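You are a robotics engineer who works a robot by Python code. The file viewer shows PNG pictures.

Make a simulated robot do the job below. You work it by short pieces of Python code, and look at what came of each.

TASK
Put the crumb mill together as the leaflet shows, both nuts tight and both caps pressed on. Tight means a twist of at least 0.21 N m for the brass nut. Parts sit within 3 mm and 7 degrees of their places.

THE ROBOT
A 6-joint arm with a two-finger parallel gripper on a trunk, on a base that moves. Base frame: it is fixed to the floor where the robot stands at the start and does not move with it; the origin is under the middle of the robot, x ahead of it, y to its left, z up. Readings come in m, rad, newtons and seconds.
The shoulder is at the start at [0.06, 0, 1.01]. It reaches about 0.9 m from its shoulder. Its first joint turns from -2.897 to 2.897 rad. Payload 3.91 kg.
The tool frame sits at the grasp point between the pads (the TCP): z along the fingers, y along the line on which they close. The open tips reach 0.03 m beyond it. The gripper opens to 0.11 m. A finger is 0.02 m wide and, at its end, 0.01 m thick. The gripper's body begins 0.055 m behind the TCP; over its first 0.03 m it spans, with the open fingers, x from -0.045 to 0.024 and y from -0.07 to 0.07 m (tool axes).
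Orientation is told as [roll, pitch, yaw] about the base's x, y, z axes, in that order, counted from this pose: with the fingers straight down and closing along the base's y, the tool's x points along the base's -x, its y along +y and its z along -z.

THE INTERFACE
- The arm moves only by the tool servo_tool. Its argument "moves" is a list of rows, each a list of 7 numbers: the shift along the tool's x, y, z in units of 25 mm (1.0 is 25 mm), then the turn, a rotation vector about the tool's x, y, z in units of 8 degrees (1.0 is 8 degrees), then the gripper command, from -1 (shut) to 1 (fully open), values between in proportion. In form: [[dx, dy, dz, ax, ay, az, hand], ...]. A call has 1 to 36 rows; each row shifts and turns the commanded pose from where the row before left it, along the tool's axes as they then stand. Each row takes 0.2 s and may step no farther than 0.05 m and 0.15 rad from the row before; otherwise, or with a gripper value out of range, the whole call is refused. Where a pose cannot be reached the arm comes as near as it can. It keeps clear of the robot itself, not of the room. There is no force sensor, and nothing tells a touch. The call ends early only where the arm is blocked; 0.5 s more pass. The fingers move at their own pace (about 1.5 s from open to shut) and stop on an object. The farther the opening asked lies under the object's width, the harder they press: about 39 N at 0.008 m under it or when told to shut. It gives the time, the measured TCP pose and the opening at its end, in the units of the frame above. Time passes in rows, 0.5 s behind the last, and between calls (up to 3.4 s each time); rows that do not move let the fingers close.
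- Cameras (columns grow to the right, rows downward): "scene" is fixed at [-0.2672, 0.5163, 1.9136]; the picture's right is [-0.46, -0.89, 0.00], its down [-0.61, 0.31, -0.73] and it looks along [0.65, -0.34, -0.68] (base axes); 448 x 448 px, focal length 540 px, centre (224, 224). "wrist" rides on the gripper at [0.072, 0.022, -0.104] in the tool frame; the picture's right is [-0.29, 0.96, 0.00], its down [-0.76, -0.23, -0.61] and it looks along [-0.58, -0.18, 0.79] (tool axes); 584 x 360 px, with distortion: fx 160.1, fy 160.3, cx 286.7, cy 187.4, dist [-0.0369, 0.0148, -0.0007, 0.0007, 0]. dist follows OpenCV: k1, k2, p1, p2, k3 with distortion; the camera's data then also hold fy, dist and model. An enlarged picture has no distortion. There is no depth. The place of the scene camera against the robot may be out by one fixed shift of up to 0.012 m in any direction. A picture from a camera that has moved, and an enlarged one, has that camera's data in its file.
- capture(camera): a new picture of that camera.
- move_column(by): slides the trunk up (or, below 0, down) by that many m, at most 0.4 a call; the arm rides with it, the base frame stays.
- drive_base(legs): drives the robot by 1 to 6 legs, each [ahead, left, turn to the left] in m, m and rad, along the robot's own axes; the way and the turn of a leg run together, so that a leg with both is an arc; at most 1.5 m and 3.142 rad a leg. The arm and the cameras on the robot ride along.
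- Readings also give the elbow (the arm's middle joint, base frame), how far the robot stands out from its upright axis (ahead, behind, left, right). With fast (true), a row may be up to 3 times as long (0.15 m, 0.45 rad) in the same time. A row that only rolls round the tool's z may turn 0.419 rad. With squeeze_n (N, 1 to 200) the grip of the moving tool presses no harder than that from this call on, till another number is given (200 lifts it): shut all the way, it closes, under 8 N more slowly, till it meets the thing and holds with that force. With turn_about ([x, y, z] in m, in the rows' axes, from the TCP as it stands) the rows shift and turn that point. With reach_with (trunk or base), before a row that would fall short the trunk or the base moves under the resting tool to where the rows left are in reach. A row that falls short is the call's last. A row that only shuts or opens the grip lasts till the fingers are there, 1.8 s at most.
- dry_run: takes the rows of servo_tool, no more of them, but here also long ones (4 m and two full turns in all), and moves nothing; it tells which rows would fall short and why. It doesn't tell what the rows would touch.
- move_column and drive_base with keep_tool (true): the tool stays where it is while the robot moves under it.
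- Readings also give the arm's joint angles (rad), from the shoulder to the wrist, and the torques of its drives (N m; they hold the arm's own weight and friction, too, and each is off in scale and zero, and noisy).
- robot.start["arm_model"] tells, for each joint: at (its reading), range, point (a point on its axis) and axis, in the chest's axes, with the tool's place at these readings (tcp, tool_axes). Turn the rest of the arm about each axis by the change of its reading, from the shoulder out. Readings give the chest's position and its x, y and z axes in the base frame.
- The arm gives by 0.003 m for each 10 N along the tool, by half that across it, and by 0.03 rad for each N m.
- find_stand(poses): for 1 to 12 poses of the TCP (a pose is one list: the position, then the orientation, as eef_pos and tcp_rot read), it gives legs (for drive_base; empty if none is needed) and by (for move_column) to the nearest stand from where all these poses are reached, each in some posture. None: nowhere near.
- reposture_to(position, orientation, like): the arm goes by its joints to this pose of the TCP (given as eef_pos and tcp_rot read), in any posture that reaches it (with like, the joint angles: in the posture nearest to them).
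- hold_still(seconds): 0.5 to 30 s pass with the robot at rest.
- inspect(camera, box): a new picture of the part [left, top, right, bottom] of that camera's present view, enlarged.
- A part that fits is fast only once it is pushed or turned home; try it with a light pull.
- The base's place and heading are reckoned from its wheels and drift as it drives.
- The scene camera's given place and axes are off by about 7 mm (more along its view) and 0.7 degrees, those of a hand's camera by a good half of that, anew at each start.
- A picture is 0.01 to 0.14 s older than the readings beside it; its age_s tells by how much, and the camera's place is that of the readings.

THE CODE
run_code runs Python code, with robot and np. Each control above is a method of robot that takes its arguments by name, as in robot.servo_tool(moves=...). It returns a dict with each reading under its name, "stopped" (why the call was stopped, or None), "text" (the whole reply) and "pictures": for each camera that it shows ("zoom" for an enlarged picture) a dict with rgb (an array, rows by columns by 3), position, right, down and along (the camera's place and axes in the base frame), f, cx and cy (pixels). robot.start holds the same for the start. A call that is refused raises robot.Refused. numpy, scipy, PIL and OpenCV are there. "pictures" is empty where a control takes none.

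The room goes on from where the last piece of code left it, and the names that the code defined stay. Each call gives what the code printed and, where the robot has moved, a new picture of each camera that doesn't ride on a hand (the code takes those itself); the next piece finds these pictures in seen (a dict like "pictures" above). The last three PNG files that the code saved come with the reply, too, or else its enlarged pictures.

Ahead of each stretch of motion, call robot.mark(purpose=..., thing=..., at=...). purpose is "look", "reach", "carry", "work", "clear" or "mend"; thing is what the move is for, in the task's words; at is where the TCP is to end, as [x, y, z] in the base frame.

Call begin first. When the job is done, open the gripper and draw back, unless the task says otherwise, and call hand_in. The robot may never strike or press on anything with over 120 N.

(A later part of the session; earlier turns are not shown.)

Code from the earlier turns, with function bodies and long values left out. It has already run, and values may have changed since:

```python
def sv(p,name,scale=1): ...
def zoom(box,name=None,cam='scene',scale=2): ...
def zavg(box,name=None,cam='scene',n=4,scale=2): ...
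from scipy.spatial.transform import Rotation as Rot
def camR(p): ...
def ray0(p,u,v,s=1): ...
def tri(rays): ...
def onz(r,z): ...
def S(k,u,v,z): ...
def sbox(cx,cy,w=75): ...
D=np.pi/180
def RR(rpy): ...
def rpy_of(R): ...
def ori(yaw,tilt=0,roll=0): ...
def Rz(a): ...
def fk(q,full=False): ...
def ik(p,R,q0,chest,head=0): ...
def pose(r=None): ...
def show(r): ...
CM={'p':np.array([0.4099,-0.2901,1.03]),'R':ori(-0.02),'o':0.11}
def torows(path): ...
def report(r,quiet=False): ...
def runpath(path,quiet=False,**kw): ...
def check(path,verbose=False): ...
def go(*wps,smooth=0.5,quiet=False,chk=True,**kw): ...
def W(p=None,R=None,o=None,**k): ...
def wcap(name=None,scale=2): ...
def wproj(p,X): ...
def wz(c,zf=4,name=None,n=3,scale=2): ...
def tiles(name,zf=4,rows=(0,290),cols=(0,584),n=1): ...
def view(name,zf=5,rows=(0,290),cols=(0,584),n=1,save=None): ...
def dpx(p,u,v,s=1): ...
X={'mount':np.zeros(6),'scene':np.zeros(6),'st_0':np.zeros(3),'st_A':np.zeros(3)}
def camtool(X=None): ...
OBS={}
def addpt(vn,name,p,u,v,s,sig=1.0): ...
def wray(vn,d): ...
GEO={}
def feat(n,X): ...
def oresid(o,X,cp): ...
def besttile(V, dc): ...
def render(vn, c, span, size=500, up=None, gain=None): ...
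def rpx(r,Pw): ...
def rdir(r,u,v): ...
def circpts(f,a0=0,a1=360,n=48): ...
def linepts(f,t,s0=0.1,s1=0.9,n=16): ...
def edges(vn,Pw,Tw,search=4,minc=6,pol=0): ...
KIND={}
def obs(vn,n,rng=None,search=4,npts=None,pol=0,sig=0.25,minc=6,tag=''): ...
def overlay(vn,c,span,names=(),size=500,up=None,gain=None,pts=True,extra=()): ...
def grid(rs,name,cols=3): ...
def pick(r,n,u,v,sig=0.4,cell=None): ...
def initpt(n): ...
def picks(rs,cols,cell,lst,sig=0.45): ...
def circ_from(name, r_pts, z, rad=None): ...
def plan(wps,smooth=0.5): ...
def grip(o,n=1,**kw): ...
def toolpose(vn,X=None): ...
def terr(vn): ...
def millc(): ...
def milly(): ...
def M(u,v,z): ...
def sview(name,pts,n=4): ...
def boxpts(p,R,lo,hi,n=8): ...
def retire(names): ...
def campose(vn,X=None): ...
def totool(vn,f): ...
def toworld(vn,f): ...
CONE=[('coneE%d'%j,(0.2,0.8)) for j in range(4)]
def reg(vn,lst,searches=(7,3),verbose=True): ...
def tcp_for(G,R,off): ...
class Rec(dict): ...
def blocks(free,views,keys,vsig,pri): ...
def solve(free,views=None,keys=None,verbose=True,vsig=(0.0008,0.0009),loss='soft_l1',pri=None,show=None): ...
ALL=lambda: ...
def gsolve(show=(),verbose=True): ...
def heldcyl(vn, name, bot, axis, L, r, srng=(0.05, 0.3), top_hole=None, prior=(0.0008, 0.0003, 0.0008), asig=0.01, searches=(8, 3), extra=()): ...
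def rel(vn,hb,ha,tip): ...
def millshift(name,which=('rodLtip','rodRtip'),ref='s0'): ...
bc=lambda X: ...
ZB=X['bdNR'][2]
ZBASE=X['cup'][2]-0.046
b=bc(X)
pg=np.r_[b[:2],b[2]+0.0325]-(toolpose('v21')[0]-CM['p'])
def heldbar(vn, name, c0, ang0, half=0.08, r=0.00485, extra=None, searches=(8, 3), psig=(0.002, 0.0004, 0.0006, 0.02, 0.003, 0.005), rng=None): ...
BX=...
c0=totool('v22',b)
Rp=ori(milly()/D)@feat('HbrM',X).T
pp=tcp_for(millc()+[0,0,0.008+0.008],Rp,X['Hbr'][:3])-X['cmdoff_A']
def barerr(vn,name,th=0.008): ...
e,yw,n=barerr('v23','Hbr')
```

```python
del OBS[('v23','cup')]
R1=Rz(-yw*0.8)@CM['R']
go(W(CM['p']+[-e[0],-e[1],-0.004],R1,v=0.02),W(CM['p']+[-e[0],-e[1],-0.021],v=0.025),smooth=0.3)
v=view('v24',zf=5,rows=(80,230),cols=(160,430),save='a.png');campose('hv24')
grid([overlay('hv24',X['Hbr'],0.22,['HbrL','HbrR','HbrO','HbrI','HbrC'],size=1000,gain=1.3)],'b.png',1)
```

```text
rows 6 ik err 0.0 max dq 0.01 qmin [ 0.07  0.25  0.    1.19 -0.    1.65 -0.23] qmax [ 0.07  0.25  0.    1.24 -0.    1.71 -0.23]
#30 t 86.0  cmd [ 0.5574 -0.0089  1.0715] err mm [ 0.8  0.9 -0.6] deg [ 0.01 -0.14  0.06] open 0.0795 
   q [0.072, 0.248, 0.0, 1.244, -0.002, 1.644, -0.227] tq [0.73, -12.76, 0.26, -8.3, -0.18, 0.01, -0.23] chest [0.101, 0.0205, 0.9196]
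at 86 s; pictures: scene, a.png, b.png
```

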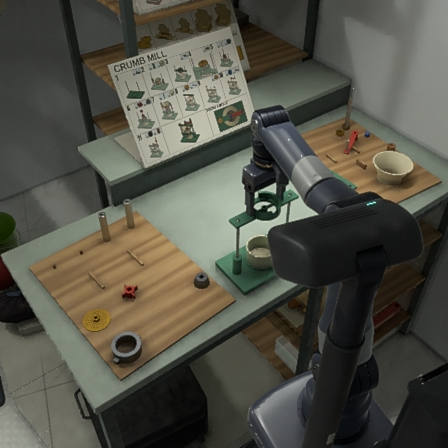

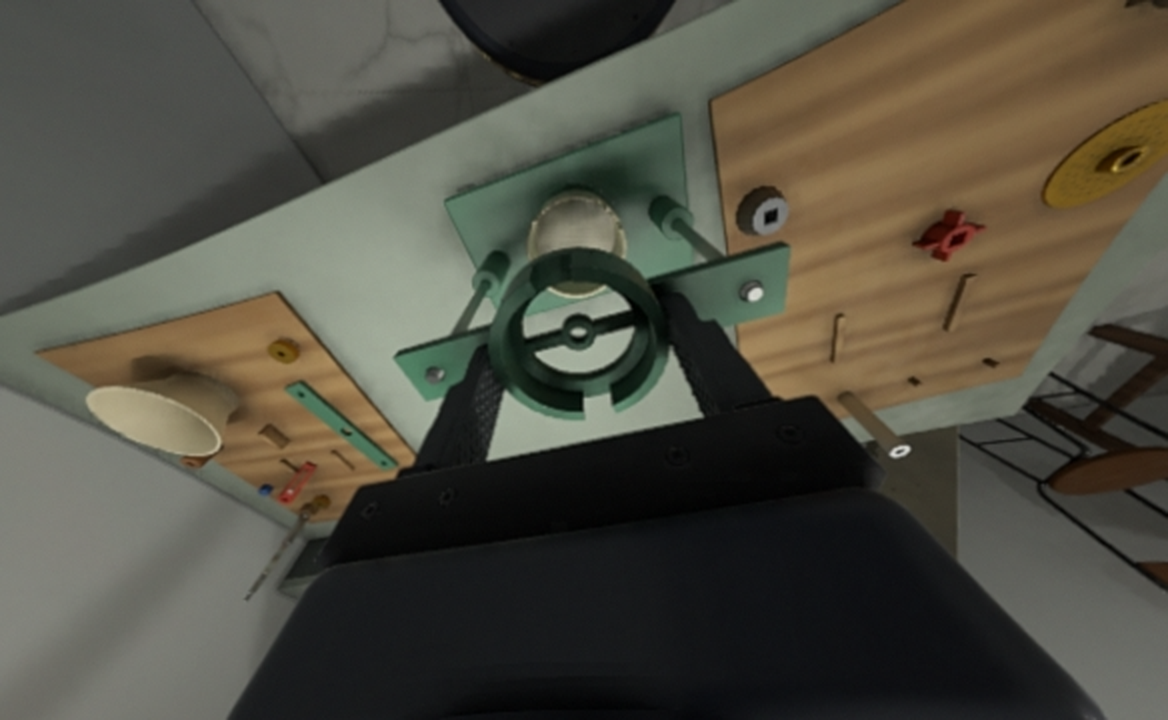

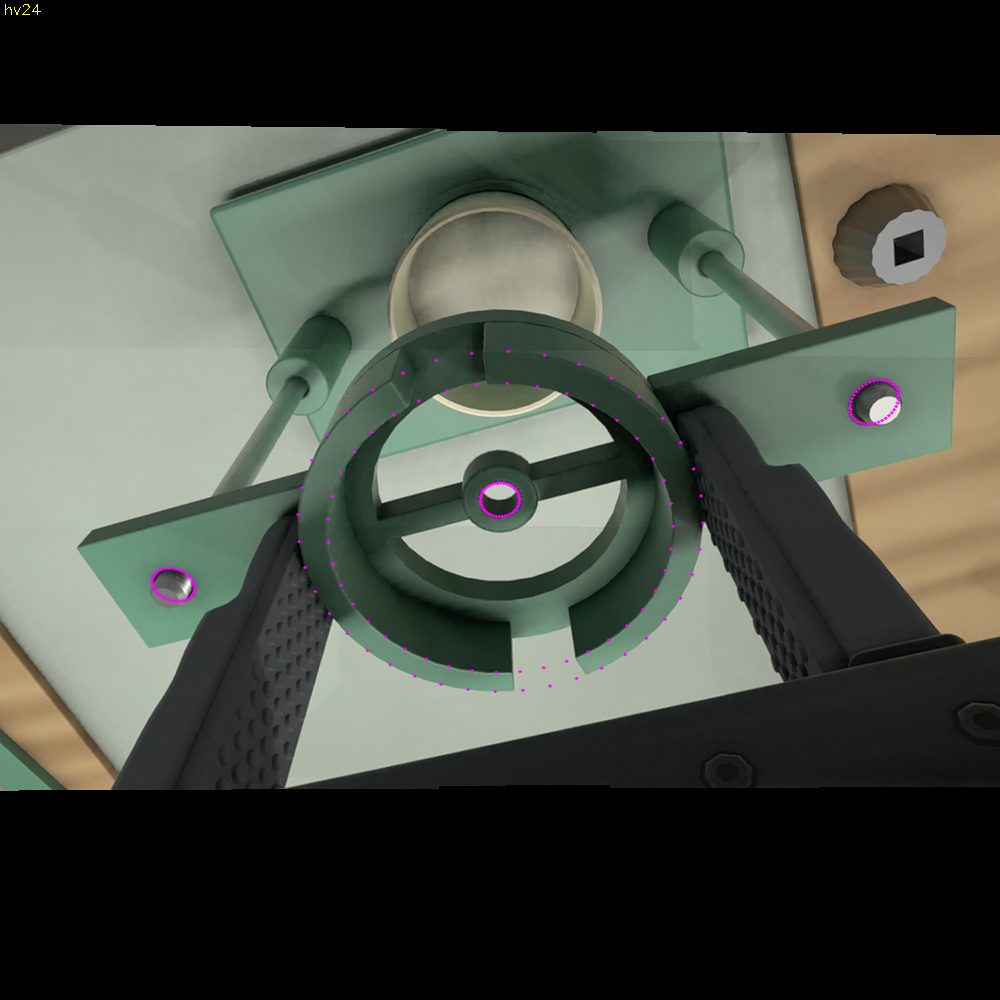

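```python
dz=millc()[2]+e[2]-0.021-(ZBASE+0.056);print(dz)
go(W(CM['p']+[0,0,-dz+0.012],v=0.07),W(CM['p']+[0,0,-dz+0.0003],v=0.025),smooth=0.4)
robot.mark(purpose='clear',thing='bridge',at=list(CM['p']+[0,0,0.035]))
go(W(o=0.092,T=0.4),W(CM['p']+[0,0,0.035],v=0.1),smooth=0.3)
v=view('v25',zf=5,rows=(0,270),cols=(100,584),save='a.png')
X['hs']=np.r_[millc()[:2],ZBASE+0.064]
for n,(dz_,rr) in dict(hsO=(0.0179,0.03977),hsI=(0.0179,0.03402),hsC=(0,0.0043)).items():
    KIND[n]='circ';GEO[n]=(lambda dz_,rr:lambda X:np.r_[X['hs']+[0,0,dz_],rr])(dz_,rr)
reg('v25',[('rodL',(0.45,0.85),dict(minc=4)),('rodR',(0.45,0.65),dict(minc=4))]+CONE,searches=(7,3))
def fiths(vn,ss=(7,3)):
    for s in ss:
        for i,rg in enumerate([(30,170),(210,350)]): obs(vn,'hsO',rg,search=s,npts=14,sig=0.5,tag=str(i));obs(vn,'hsI',rg,search=s,npts=14,sig=0.5,tag=str(i))
        if vn=='v25': obs(vn,'hsC',search=s,npts=16,sig=0.5)
        solve(['hs'],pri={},verbose=s==ss[-1])
fiths('v25');print(X['hs']-M(0,0,ZBASE))
grid([overlay('v25',X['hs'],0.24,['rodL','rodR','hsO','hsI','hsC'],size=1000,gain=1.3)],'b.png',1)
```

```text
0.11686394691576829
rows 12 ik err 0.0 max dq 0.04 qmin [ 0.07  0.25  0.    1.26 -0.    1.31 -0.23] qmax [ 0.07  0.3   0.    1.53 -0.    1.64 -0.23]
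#31 t 88.6  cmd [ 0.5574 -0.0089  0.955 ] err mm [ 1.3  1.1 -0.7] deg [ 0.01 -0.14  0.23] open 0.0795 
   q [0.072, 0.307, 0.0, 1.525, -0.002, 1.306, -0.229] tq [0.03, -11.46, 0.39, -7.39, -0.06, -0.28, 0.0] chest [0.1009, 0.0205, 0.9197]
rows 6 ik err 0.0 max dq 0.04 qmin [ 0.07  0.28  0.    1.45 -0.    1.31 -0.23] qmax [ 0.07  0.31  0.    1.53 -0.    1.41 -0.23]
#32 t 90.4  cmd [ 0.5574 -0.0089  0.99  ] err mm [ 1.2 -0.2  0.4] deg [ 0.01 -0.14  0.23] open 0.0916 
   q [0.072, 0.278, 0.0, 1.452, -0.002, 1.407, -0.23] tq [0.1, -11.86, 0.04, -7.73, -0.23, 0.13, -0.12] chest [0.1009, 0.0205, 0.9196]
vw_v25 [-0.44 -0.32  0.3   0.86 -0.12  0.54] +- [0.1  0.12 0.27 0.79 0.65 0.52]
cost 13.4 n 95 bad: {}
v25 tool [ 0.5582 -0.0091  0.9903] -cmd mm [ 0.83 -0.18  0.35] deg [-0.02 -0.09  0.24]
hs [559.15  -8.5  924.1 ] +- [0.07 0.03 0.11]
cost 35.1 n 69 bad: {('v25', 'hsC'): 2.3}
[0.0008 0.0002 0.0641]
at 90 s; pictures: scene, a.png, b.png
```

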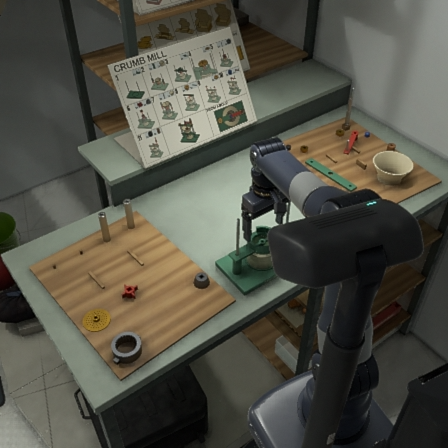

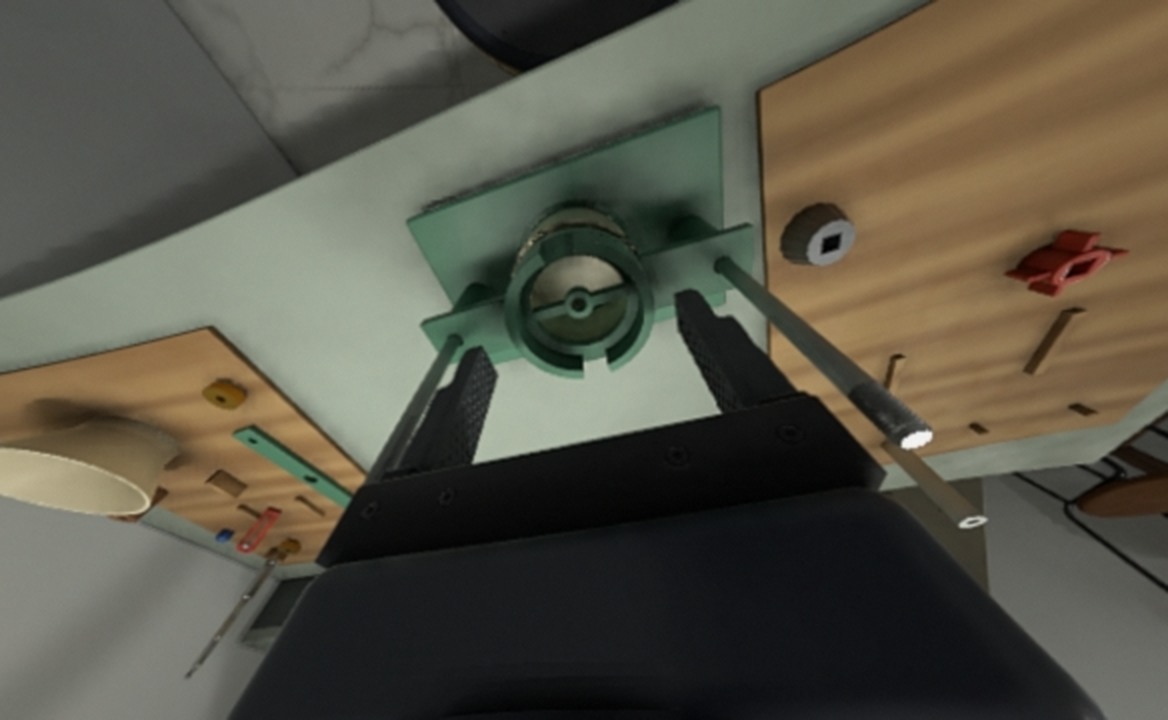

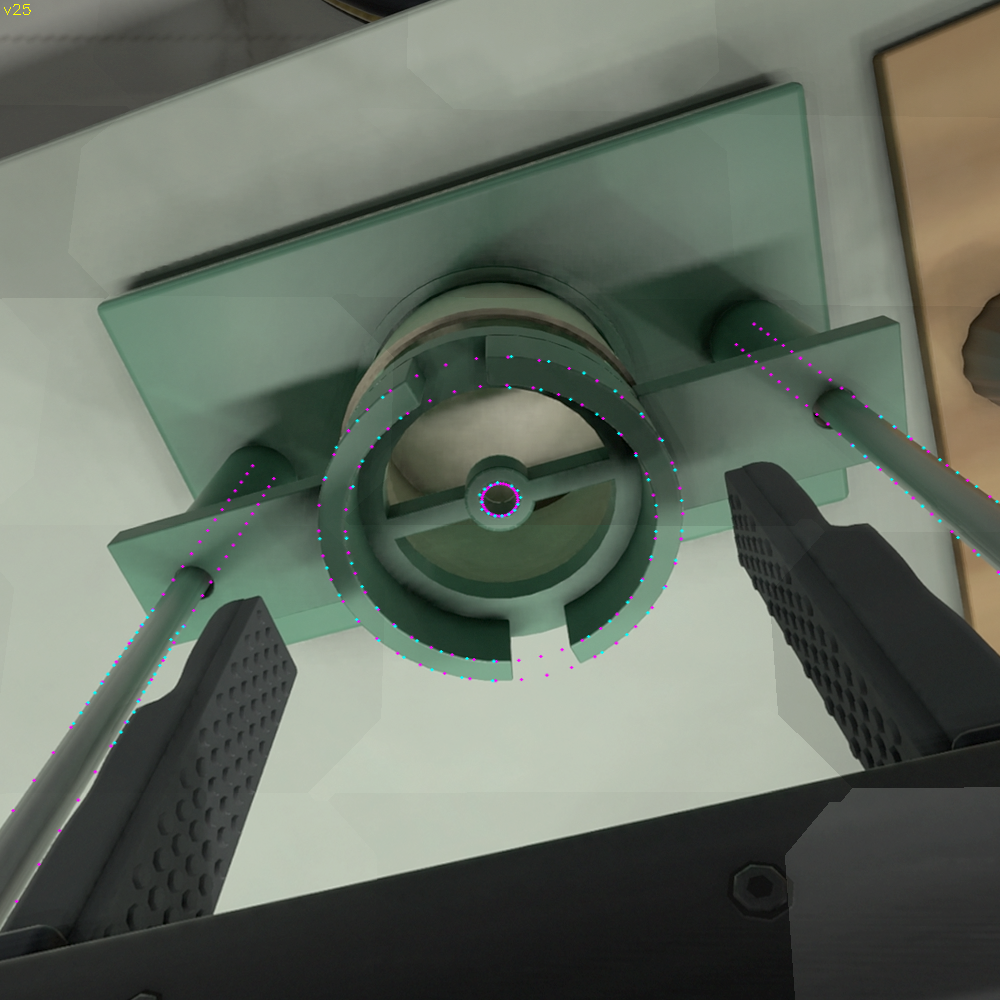

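```python
del OBS[('v25','hsC')]
sv_=X['sieve'].copy();Rg=ori(22);pg=np.r_[sv_[:2],0.8822]-X['cmdoff_A']
robot.mark(purpose='reach',thing='sieve disc',at=list(pg))
go(W(M(-0.085,0.0,1.0),v=0.15,o=0.04),W(M(-0.09,0.15,0.995),ori(13)),W(pg+[-0.01,-0.03,0.075],Rg),W(pg+[0,0,0.05],v=0.12),W(pg+[0,0,0.025],v=0.1))
v=view('v26',zf=5,rows=(0,240),cols=(60,460),save='a.png')
reg('v26',[('svD',(120,360),dict(npts=24,sig=0.5)),('ring',(-20,60),dict(npts=14,sig=0.5))],searches=(8,3))
grid([overlay('v26',X['sieve'],0.1,['svD','svH'],size=600),overlay('v26',X['ring'],0.1,['ring'],size=600,gain=1.4)],'b.png',2)
```

```text
rows 22 ik err 0.0 max dq 0.12 qmin [-0.8   0.01  0.    0.83 -0.    1.38 -0.26] qmax [0.11 0.84 0.   1.72 0.   1.5  0.42]
#33 t 95.1  cmd [0.5658 0.4383 0.9072] err mm [0.7 2.  0.2] deg [0.16 0.06 0.12] open 0.0402 
   q [-0.801, 0.845, 0.0, 0.848, 0.003, 1.445, 0.414] tq [0.24, -21.65, 0.48, -7.82, -0.16, -0.01, -0.18] chest [0.1003, 0.0207, 0.9198]
vw_v26 [-0.52 -0.65  0.27  0.35 -0.25 -0.14] +- [0.12 0.14 0.19 0.89 0.84 0.59]
cost 8.2 n 52 bad: {}
v26 tool [0.5661 0.44   0.9073] -cmd mm [0.38 1.7  0.14] deg [0.09 0.13 0.14]
at 95 s; pictures: scene, a.png, b.png
```

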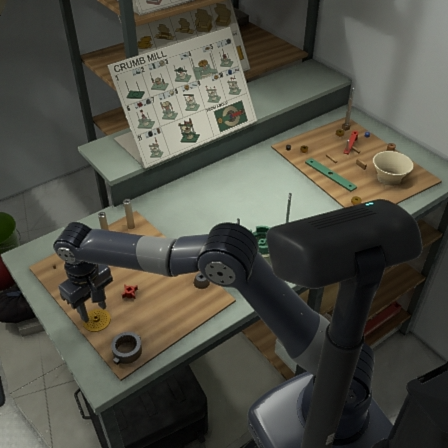

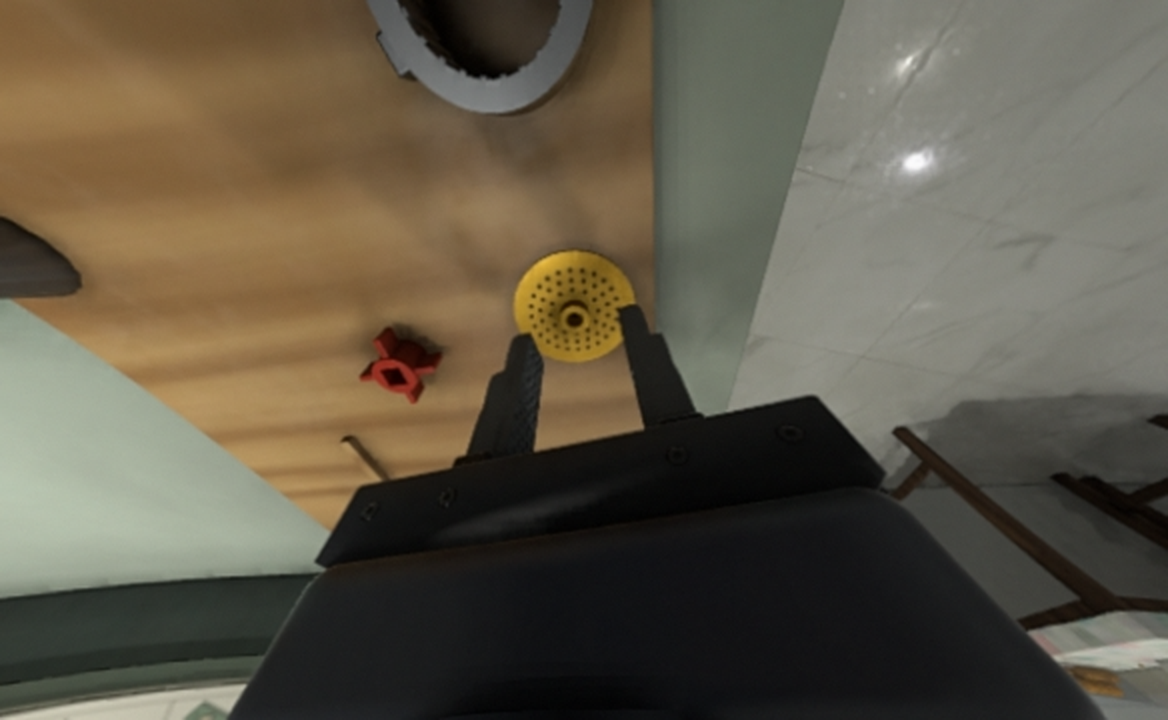

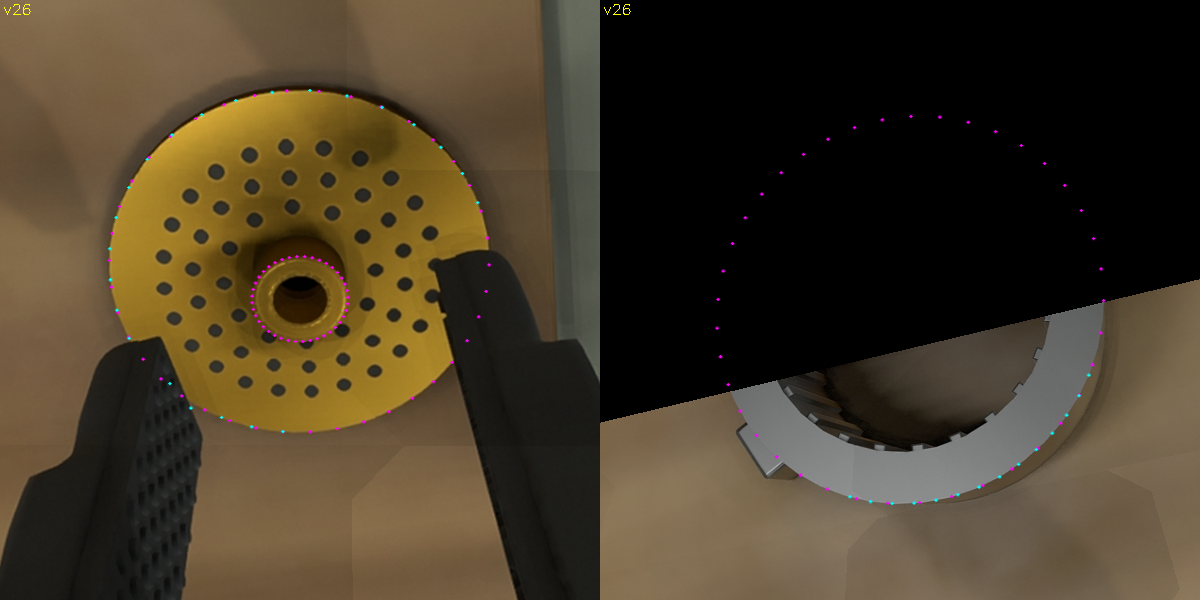

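```python
pg=np.r_[sv_[:2],0.8818]-(toolpose('v26')[0]-CM['p'])*[1,0.8,1]
go(W(pg,v=0.05))
grip(0.007,squeeze_n=25)
v=view('v27',zf=6,rows=(110,230),cols=(215,365));terr('v27')
def helddisc(vn,name,c0,circs,searches=(8,3),psig=(0.002,0.0004,0.0008,0.01,0.01),t0=(0,0),axis=(0,0,1.)):
    # round thing in the tool frame; axis points down; circs: suffix->(height above the reference point, radius, [ranges])
    h='h'+vn;campose(h);X[name]=np.r_[c0,t0];x0=X[name].copy();axis=np.array(axis,float)
    e1=np.cross([0,1,0],axis);e1/=np.linalg.norm(e1);e2=np.cross(axis,e1)
    ax=lambda X:(lambda a:a/np.linalg.norm(a))(axis+X[name][3]*e1+X[name][4]*e2);GEO[name+'A']=ax
    for n,(dz,rr,rg) in circs.items():
        KIND[name+n]='circ';GEO[name+n]=(lambda dz,rr:lambda X:np.r_[X[name][:3]-ax(X)*dz,rr,ax(X)])(dz,rr)
    for k in [k for k,o in OBS.items() if o[2].startswith(name)]: del OBS[k]
    for s in searches:
        for n,(dz,rr,rg) in circs.items():
            for i,g in enumerate(rg): obs(h,name+n,g,search=s,npts=16,sig=0.5,tag=str(i))
        solve([name],views=[h],pri={'p':lambda X:(X[name]-x0)/psig},verbose=s==searches[-1])
c0=totool('v27',np.r_[sv_[:2],ZB+X['svd'][0]]);print(c0);c0[1]=0
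SVC={'D':(0,0.033,[(-80,80),(150,200)])}
helddisc('v27','Hsv',c0,SVC)
grid([overlay('hv27',X['Hsv'],0.09,['HsvD'],size=700,gain=1.3)],'b.png',1)
```

```text
rows 6 ik err 0.0 max dq 0.02 qmin [-0.8   0.85  0.    0.85  0.    1.38  0.41] qmax [-0.8   0.86  0.    0.9   0.    1.44  0.42]
#34 t 96.6  cmd [0.5662 0.4369 0.8817] err mm [ 1.2  0.4 -1.2] deg [0.16 0.06 0.12] open 0.0402 
   q [-0.798, 0.862, 0.0, 0.897, 0.003, 1.379, 0.41] tq [0.23, -21.12, 0.57, -7.56, -0.34, 0.18, -0.12] chest [0.1002, 0.0207, 0.9198]
#35 t 97.7  cmd [0.5662 0.4369 0.8817] err mm [ 1.2  0.6 -1. ] deg [-0.09  0.21  0.17] open 0.0152 
   q [-0.798, 0.866, 0.0, 0.89, 0.002, 1.388, 0.412] tq [0.12, -20.65, 0.64, -7.05, -0.11, 0.08, -0.13] chest [0.1002, 0.0206, 0.9199]
v27 tool [0.5665 0.4382 0.8823] -cmd mm [0.28 1.26 0.61] deg [-0.16  0.16  0.21]
[-0.0002  0.0001  0.0315]
Hsv [ 0.15 -0.12 30.58 -4.55  3.39] +- [0.1  0.06 0.25 3.66 6.46]
cost 1.9 n 28 bad: {}
at 98 s; pictures: scene, b.png
```

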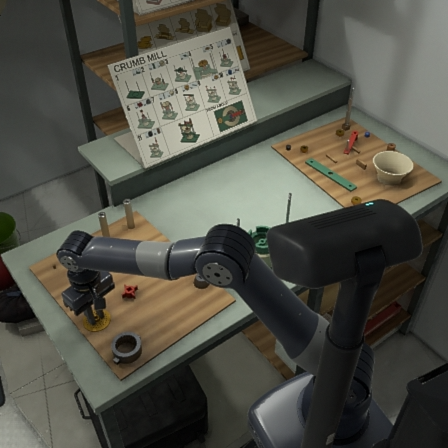

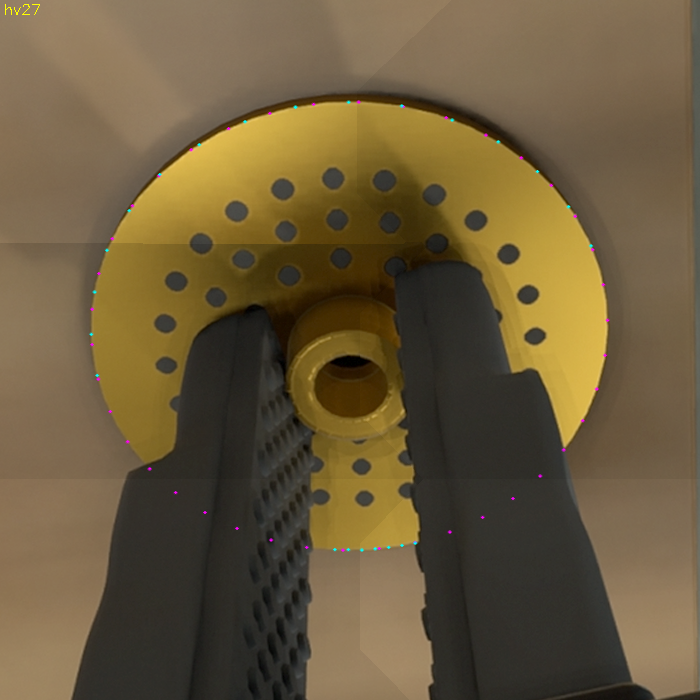

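```python
YM=milly()/D;Rp=ori(YM)
pp=tcp_for(X['hs']+[0,0,0.018+0.006+0.003],Rp,X['Hsv'][:3])-X['cmdoff_A'];print(pp)
robot.mark(purpose='carry',thing='sieve disc',at=list(pp-[0,0,0.024]))
go(W(pg+[0,0,0.04],v=0.1),W(M(-0.07,0.25,0.99),ori(14)),W(M(-0.095,0.09,1.0),Rp),W(M(-0.075,0.0,1.0)),W(pp+[0,0,0.014],v=0.1),W(pp,v=0.05))
v=view('v28',zf=6,rows=(60,240),cols=(170,470),save='a.png')
helddisc('v28','Hsv',X['Hsv'][:3],SVC,t0=X['Hsv'][3:],searches=(4,2))
reg('v28',[('rodL',(0.45,0.85),dict(minc=4)),('rodR',(0.42,0.7),dict(minc=4)),('hsO',(110,170),dict(npts=12,tag='0')),('hsO',(205,260),dict(npts=12,tag='1'))]+CONE,searches=(7,3))
c=toworld('v28',X['Hsv'][:3]);d=X['hs']-c;print('disc-housing',-d*1000)
grid([overlay('hv28',X['Hsv'],0.1,['HsvD'],size=600,gain=1.3),overlay('v28',X['hs'],0.22,['rodL','rodR','hsO','hsI'],size=600,gain=1.3)],'b.png',2)
```

```text
[ 0.5584 -0.0083  0.9817]
rows 24 ik err 0.0 max dq 0.13 qmin [-0.8   0.    0.    0.87  0.    1.37 -0.27] qmax [0.11 0.86 0.   1.72 0.   1.45 0.42]
#36 t 102.8  cmd [ 0.5584 -0.0083  0.9817] err mm [ 1.8  1.3 -0.3] deg [-0.11 -0.02  0.06] open 0.0149 
   q [0.068, 0.288, 0.0, 1.466, 0.0, 1.386, -0.232] tq [0.51, -12.92, 0.28, -7.79, -0.22, 0.0, -0.14] chest [0.1007, 0.0204, 0.9188]
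Hsv [ 0.15 -0.18 30.51 -1.68  2.11] +- [0.11 0.07 0.25 3.63 6.36]
cost 3.0 n 28 bad: {}
vw_v28 [ 0.44 -1.02  0.58  0.61  1.93 -0.16] +- [0.1  0.11 0.16 0.51 0.74 0.39]
cost 63.5 n 119 bad: {('v28', 'hsO0'): 3.6, ('v28', 'hsO1'): 3.0}
v28 tool [ 0.559  -0.0073  0.9816] -cmd mm [ 0.55  1.06 -0.11] deg [-0.12  0.19  0.04]
disc-housing [-0.3737  0.9551 26.9431]
at 103 s; pictures: scene, a.png, b.png
```

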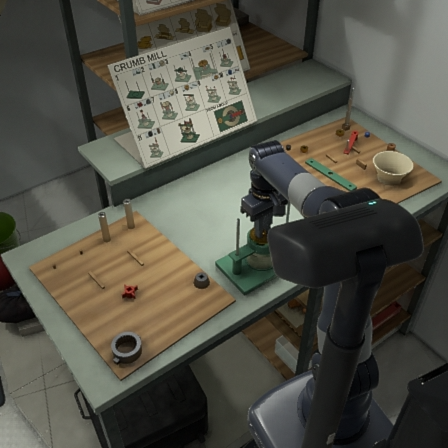

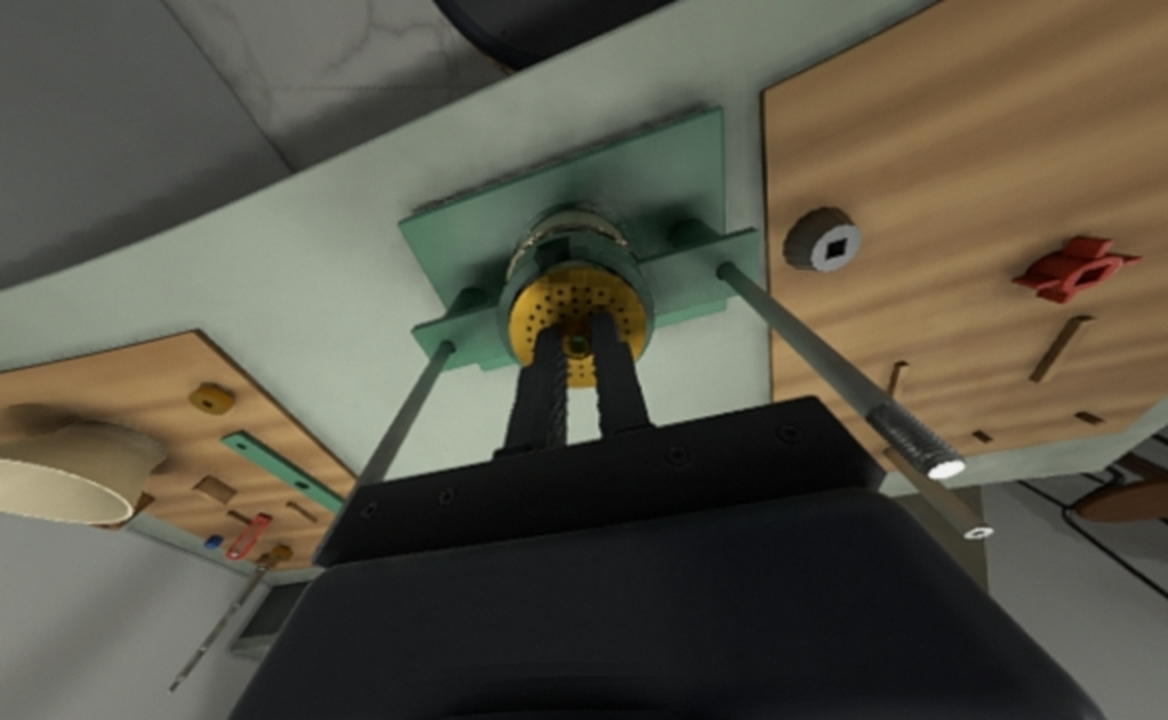

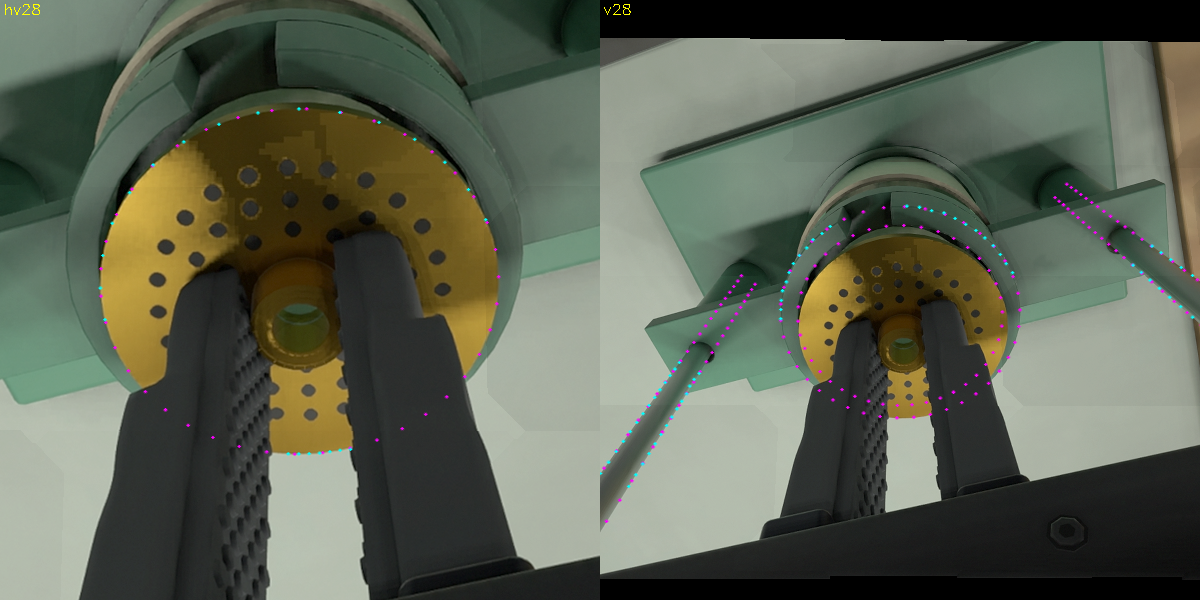

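```python
for t in '01': OBS.pop(('v28','hsO'+t))
go(W(CM['p']+[d[0],d[1],-0.0035],v=0.02),smooth=0.2)
v=view('v29',zf=6,rows=(80,240),cols=(170,470))
reg('v29',[('rodL',(0.45,0.85),dict(minc=4)),('rodR',(0.42,0.7),dict(minc=4))]+CONE,searches=(7,3))
c=toworld('v29',X['Hsv'][:3]);d=X['hs']-c;print('disc-housing',-d*1000)
grid([overlay('v29',X['hs']+[0,0,0.018],0.11,['hsO','hsI'],size=700,gain=1.3)],'b.png',1)
```

```text
rows 2 ik err 0.0 max dq 0.01 qmin [ 0.07  0.29  0.    1.47  0.    1.38 -0.24] qmax [ 0.08  0.29  0.    1.47  0.    1.38 -0.24]
#37 t 103.6  cmd [ 0.5588 -0.0093  0.9782] err mm [0.7 0.8 1. ] deg [-0.11 -0.02  0.06] open 0.0149 
   q [0.072, 0.291, 0.0, 1.473, 0.0, 1.377, -0.236] tq [0.8, -12.02, 0.26, -7.99, -0.2, -0.02, -0.19] chest [0.1007, 0.0204, 0.9188]
vw_v29 [ 0.39  0.18  0.48  1.09 -0.66  0.38] +- [0.09 0.11 0.26 0.77 0.7  0.53]
cost 7.5 n 95 bad: {}
v29 tool [ 0.5592 -0.0085  0.9789] -cmd mm [0.38 0.85 0.75] deg [-0.11  0.06  0.13]
disc-housing [-0.1029 -0.2099 24.3068]
at 104 s; pictures: scene, b.png
```

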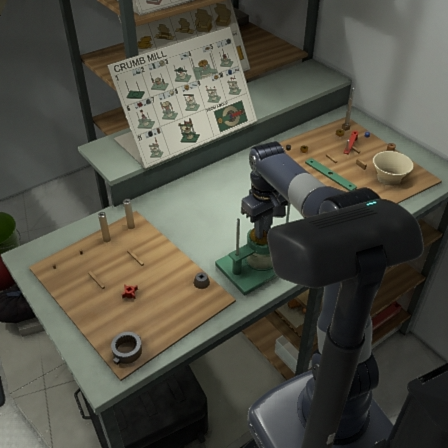

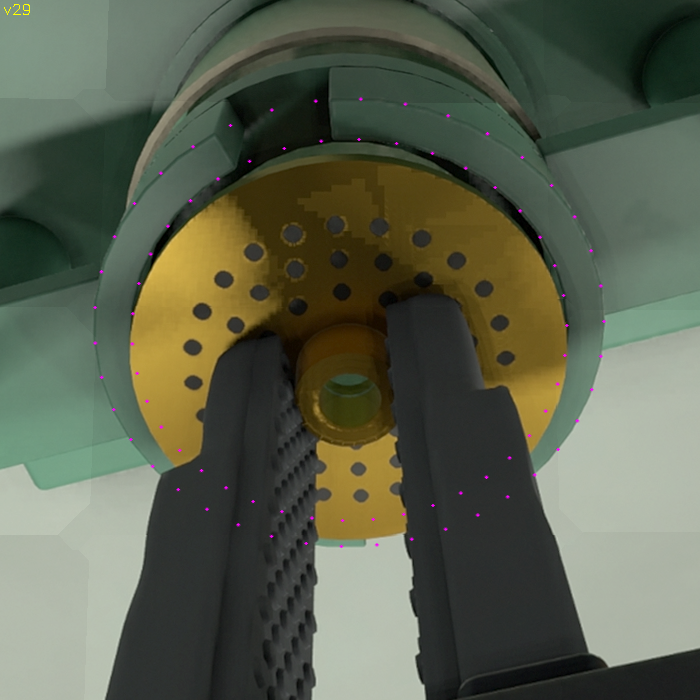

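```python
go(W(CM['p']+[d[0],d[1],-0.021],v=0.025),smooth=0.3)
robot.mark(purpose='clear',thing='sieve disc',at=list(CM['p']+[0,0,0.04]))
go(W(o=0.027,T=0.35),W(CM['p']+[0,0,0.04],v=0.1),smooth=0.3)
v=view('v30',zf=6,rows=(80,240),cols=(170,470))
reg('v30',[('rodL',(0.45,0.85),dict(minc=4)),('rodR',(0.42,0.7),dict(minc=4))]+CONE,searches=(7,3))
X['sv2']=X['hs']+[0,0,0.012];KIND['sv2H']='circ';GEO['sv2H']=lambda X:np.r_[X['sv2'],0.0045];KIND['sv2D']='circ';GEO['sv2D']=lambda X:np.r_[X['sv2']-[0,0,0.009],0.033]
rs=[overlay('v30',X['hs']+[0,0,0.01],0.1,['hsO','hsI','sv2H','sv2D'],size=600,gain=1.3)]
rg=X['ring'].copy()
rs+=[overlay(v,rg-[0,0,0.01,0],0.11,['ring'],size=600,gain=1.6) for v in('s0','v3','v26')]
grid(rs,'b.png',2);print(rg,ZB)
```

```text
rows 6 ik err 0.0 max dq 0.01 qmin [ 0.07  0.29  0.    1.48  0.    1.32 -0.24] qmax [ 0.08  0.31  0.    1.51  0.    1.38 -0.24]
#38 t 104.9  cmd [ 0.5589 -0.0091  0.9572] err mm [2.2 0.2 0.1] deg [0.   0.   0.06] open 0.0149 
   q [0.072, 0.311, 0.0, 1.511, 0.0, 1.319, -0.236] tq [0.46, -13.06, 0.03, -7.06, -0.22, 0.01, -0.1] chest [0.1007, 0.0204, 0.9188]
rows 6 ik err 0.0 max dq 0.04 qmin [ 0.07  0.28  0.    1.43  0.    1.32 -0.24] qmax [ 0.07  0.31  0.    1.51  0.    1.44 -0.24]
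#39 t 106.7  cmd [ 0.5589 -0.0091  0.9972] err mm [ 0.5 -0.3  0.3] deg [-0.11 -0.02  0.06] open 0.0268 
   q [0.072, 0.278, 0.0, 1.428, -0.002, 1.435, -0.236] tq [0.98, -11.71, -0.12, -7.45, -0.17, 0.05, -0.19] chest [0.1007, 0.0204, 0.9188]
vw_v30 [ 0.37  0.06  0.37  0.86 -0.9   0.12] +- [0.11 0.13 0.27 0.77 0.74 0.54]
cost 12.8 n 95 bad: {}
v30 tool [ 0.5593 -0.0089  0.9983] -cmd mm [0.4  0.18 1.1 ] deg [-0.11  0.09  0.11]
[0.4516 0.4002 0.8769 0.033 ] 0.8476906506764819
at 107 s; pictures: scene, b.png
```

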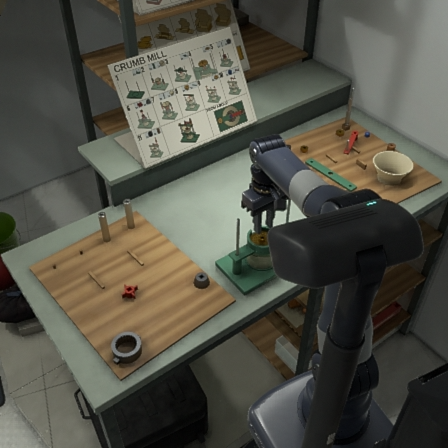

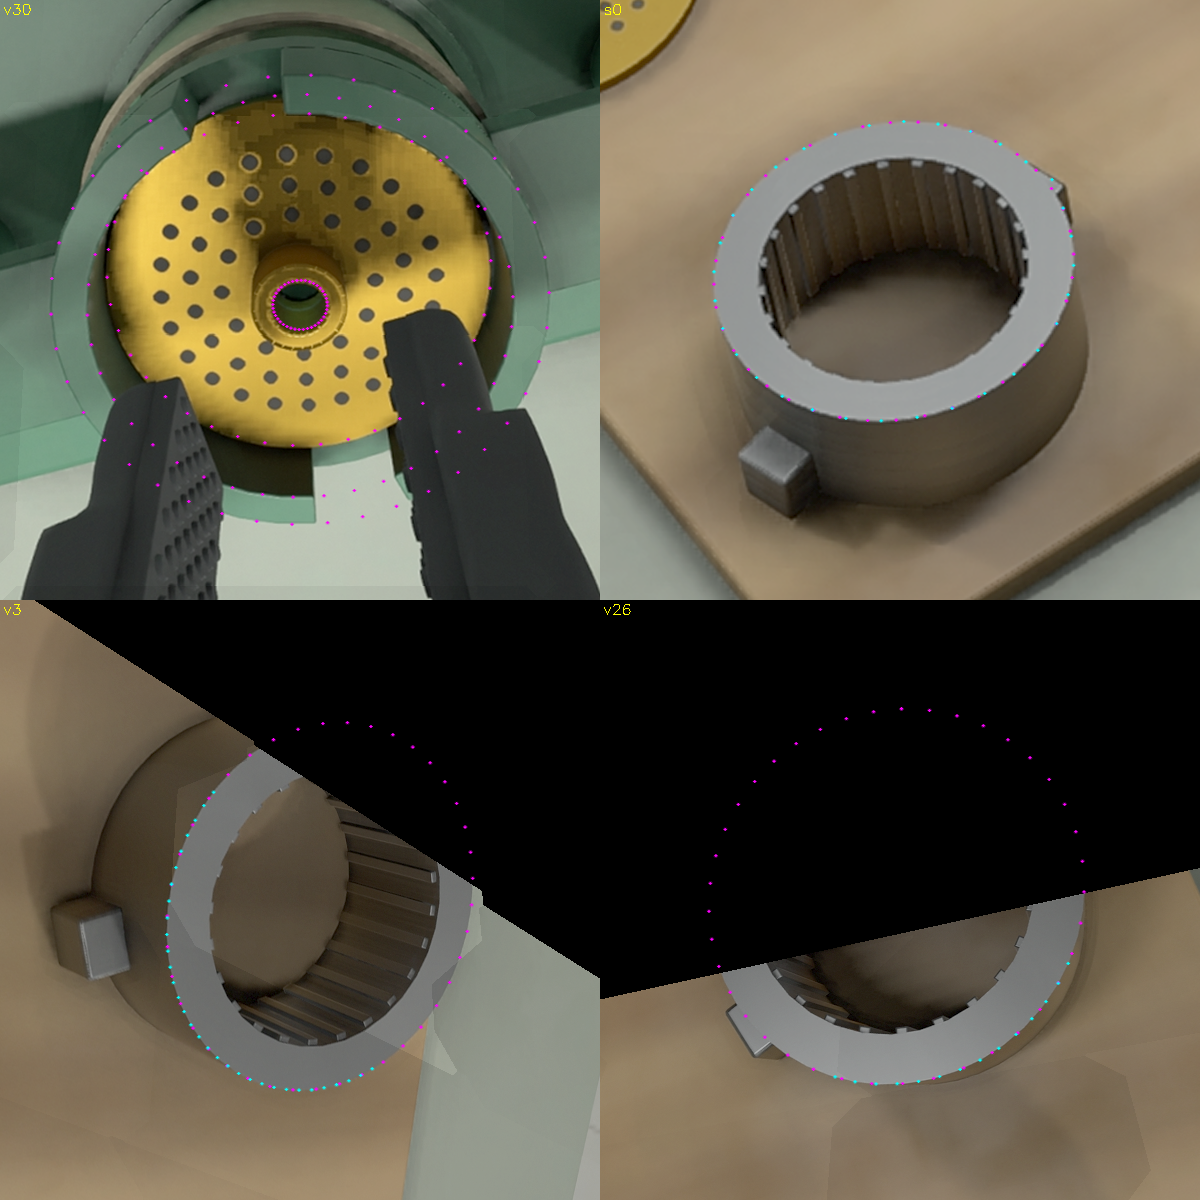

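```python
def rr_(r,u,v): s=r['rgb'].shape[0];return wray(r['vn'],rdir(r,u%s,v%s))
A,ea=tri([rr_(rs[2],80,922),rr_(rs[3],727,1013)]);B,eb=tri([rr_(rs[2],91,978),rr_(rs[3],757,1057)]);print(A,ea,B,eb)
zl=(A[2]+B[2])/2
C1=onz(rr_(rs[1],741,457),zl);C2=onz(rr_(rs[1],785,487),zl);print(C1,C2)
for m in((A+B)/2,(C1+C2)/2): dd=m-rg[:3];print(np.arctan2(dd[1],dd[0])/D,np.linalg.norm(dd[:2]))
print(np.linalg.norm(A-B),np.linalg.norm(C1-C2),zl-ZB)
for u,v in[(283,76),(183,96),(287,114),(199,124),(316,523),(313,497)]:
    q=onz(rr_(rs[0],u,v),X['hs'][2]+0.0179)-X['hs'];print((Rz(-milly())@q*1000).round(1))
```

```text
[0.4679 0.3627 0.8604] [0.03, 0.03] [0.4767 0.3685 0.86  ] [0.17, 0.17]
[0.4352 0.4375 0.8602] [0.4258 0.4321 0.8602]
-59.02308912558358 0.040319232248440806
121.3167954104918 0.04059354317543693
0.010537856676454366 0.010857413399064694 0.012520130713134625
[-38.8   8.5  17.9]
[-40.1  -6.3  17.9]
[-33.2   7.5  17.9]
[-35.4  -5.4  17.9]
[38.7 -8.4 17.9]
[33.3 -7.4 17.9]
at 107 s; pictures: none, as the robot has not moved
```

```python
hsz=X['hs']+[0,0,0.0179]
rs=[overlay(v,M(u,0,hsz[2]),0.03,[],size=450,gain=1.6) for u in(-0.037,0.037) for v in('v25','v30')]
db=X['brR']-X['brL'];ybr=np.arctan2(db[0],-db[1])
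rs=rs[:2]+[overlay('s0',bc(X)+Rz(ybr)@[-0.037,0,0.0179],0.03,[],size=450,gain=1.6)]+rs[2:]+[overlay('v9',bc(X)+Rz(ybr)@[0.037,0,0.0179],0.03,[],size=450,gain=1.6)]
grid(rs,'b.png',3)
```

```text
at 107 s; pictures: b.png
```

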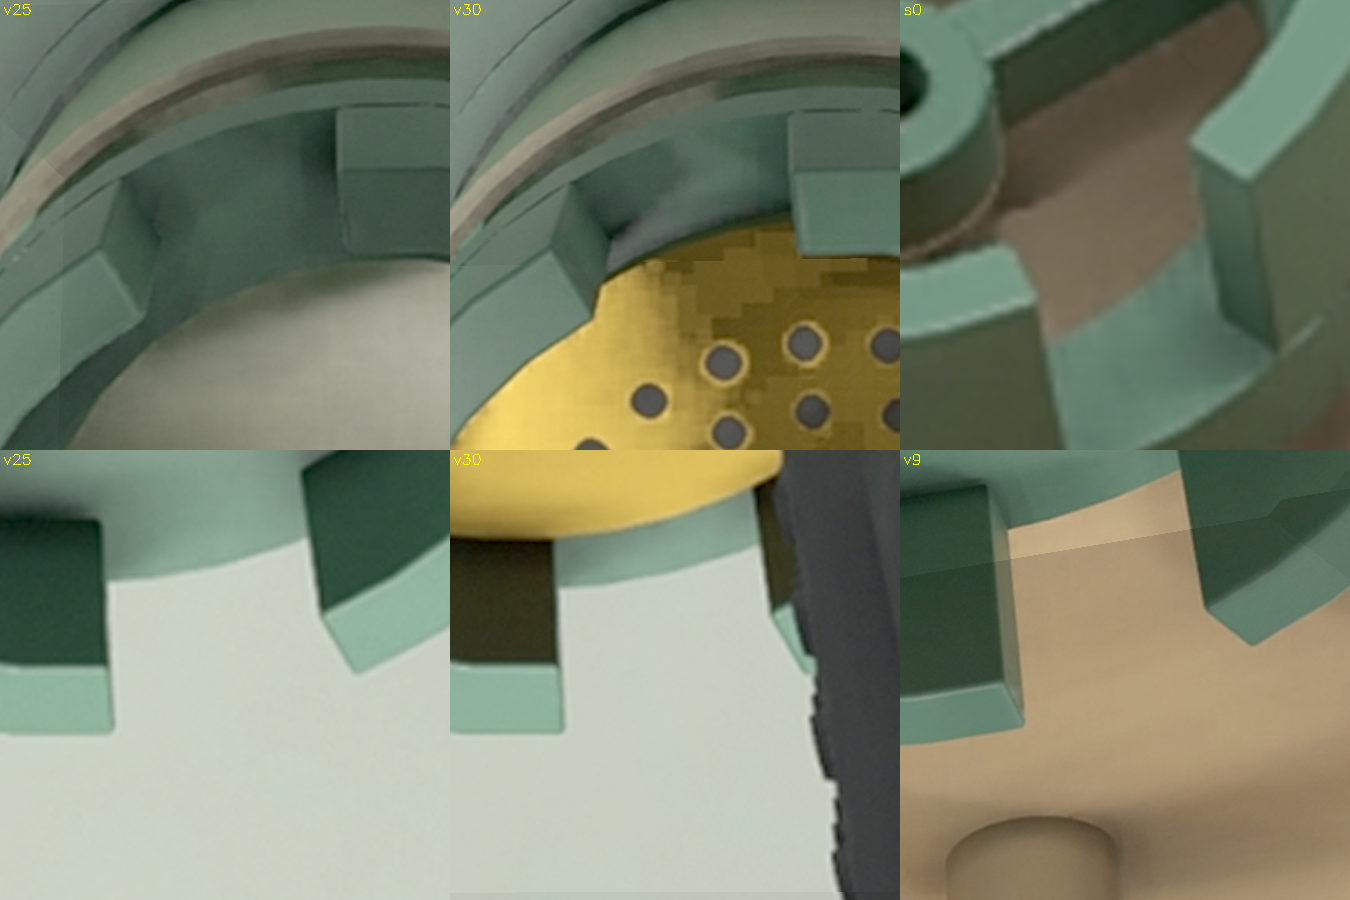

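```python
for i,pts in [(0,[(338,170),(345,253),(102,254),(138,318)]),(1,[(793,171),(802,256),(553,250),(592,317)]),(3,[(114,732),(108,666),(357,674),(322,616)])]:
    print([(Rz(-milly())@(onz(rr_(rs[i],u,v),hsz[2])-X['hs'])*1000).round(1)[:2].tolist() for u,v in pts])
for i,pts in [(2,[(1036,301),(1008,245),(1250,180),(1190,146)]),(5,[(1025,723),(1003,683),(1254,646),(1206,608)])]:
    print([(Rz(-ybr)@(onz(rr_(rs[i],u,v),bc(X)[2]+0.0179)-bc(X))*1000).round(1)[:2].tolist() for u,v in pts])
```

```text
[[-39.1, 8.3], [-33.5, 7.0], [-38.5, -8.5], [-33.5, -7.7]]
[[-38.9, 8.6], [-33.2, 7.4], [-38.7, -8.4], [-33.4, -7.4]]
[[38.7, -8.4], [33.2, -7.3], [38.7, 8.5], [33.3, 7.3]]
[[-38.9, 8.4], [-33.5, 7.1], [-39.0, -8.7], [-33.8, -7.3]]
[[38.4, -8.2], [33.4, -7.3], [38.7, 8.6], [33.2, 7.4]]
at 107 s; pictures: none, as the robot has not moved
```

```python
Rg=ori(-58.85);pg=np.r_[rg[:2],rg[2]+0.0172]-X['cmdoff_A']
robot.mark(purpose='reach',thing='burr ring',at=list(pg))
go(W(M(-0.088,0.0,1.005),v=0.15),W(M(-0.10,0.15,1.0),ori(0),o=0.088),W(pg+[0,-0.04,0.075],ori(-50)),W(pg+[0,0,0.05],Rg,v=0.12),W(pg+[0,0,0.03],v=0.1))
v=view('v31',zf=5,rows=(40,240),cols=(130,460),save='a.png')
reg('v31',[('ring',None,dict(npts=32,sig=0.5))],searches=(8,3))
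grid([overlay('v31',X['ring'],0.11,['ring'],size=700,gain=1.4)],'b.png',1)
```

```text
rows 20 ik err 0.0 max dq 0.21 qmin [-0.92 -0.02  0.    1.28  0.    1.3  -0.27] qmax [0.11 0.54 0.   1.73 0.   1.44 1.94]
#40 t 111.6  cmd [0.4507 0.4002 0.9241] err mm [-0.2 -0.2  1.1] deg [-0.23 -0.07 -0.05] open 0.0886 
   q [-0.918, 0.543, 0.0, 1.293, -0.003, 1.307, 1.946] tq [0.74, -17.06, 0.42, -7.27, -0.2, 0.1, -0.18] chest [0.1004, 0.0212, 0.92]
vw_v31 [ 1.1   0.58 -0.02  0.23 -0.31 -0.04] +- [0.15 0.15 0.21 0.79 0.82 0.78]
cost 3.8 n 47 bad: {}
v31 tool [0.4518 0.4012 0.9251] -cmd mm [1.03 1.05 1.02] deg [-0.25 -0.05 -0.03]
at 112 s; pictures: scene, a.png, b.png
```

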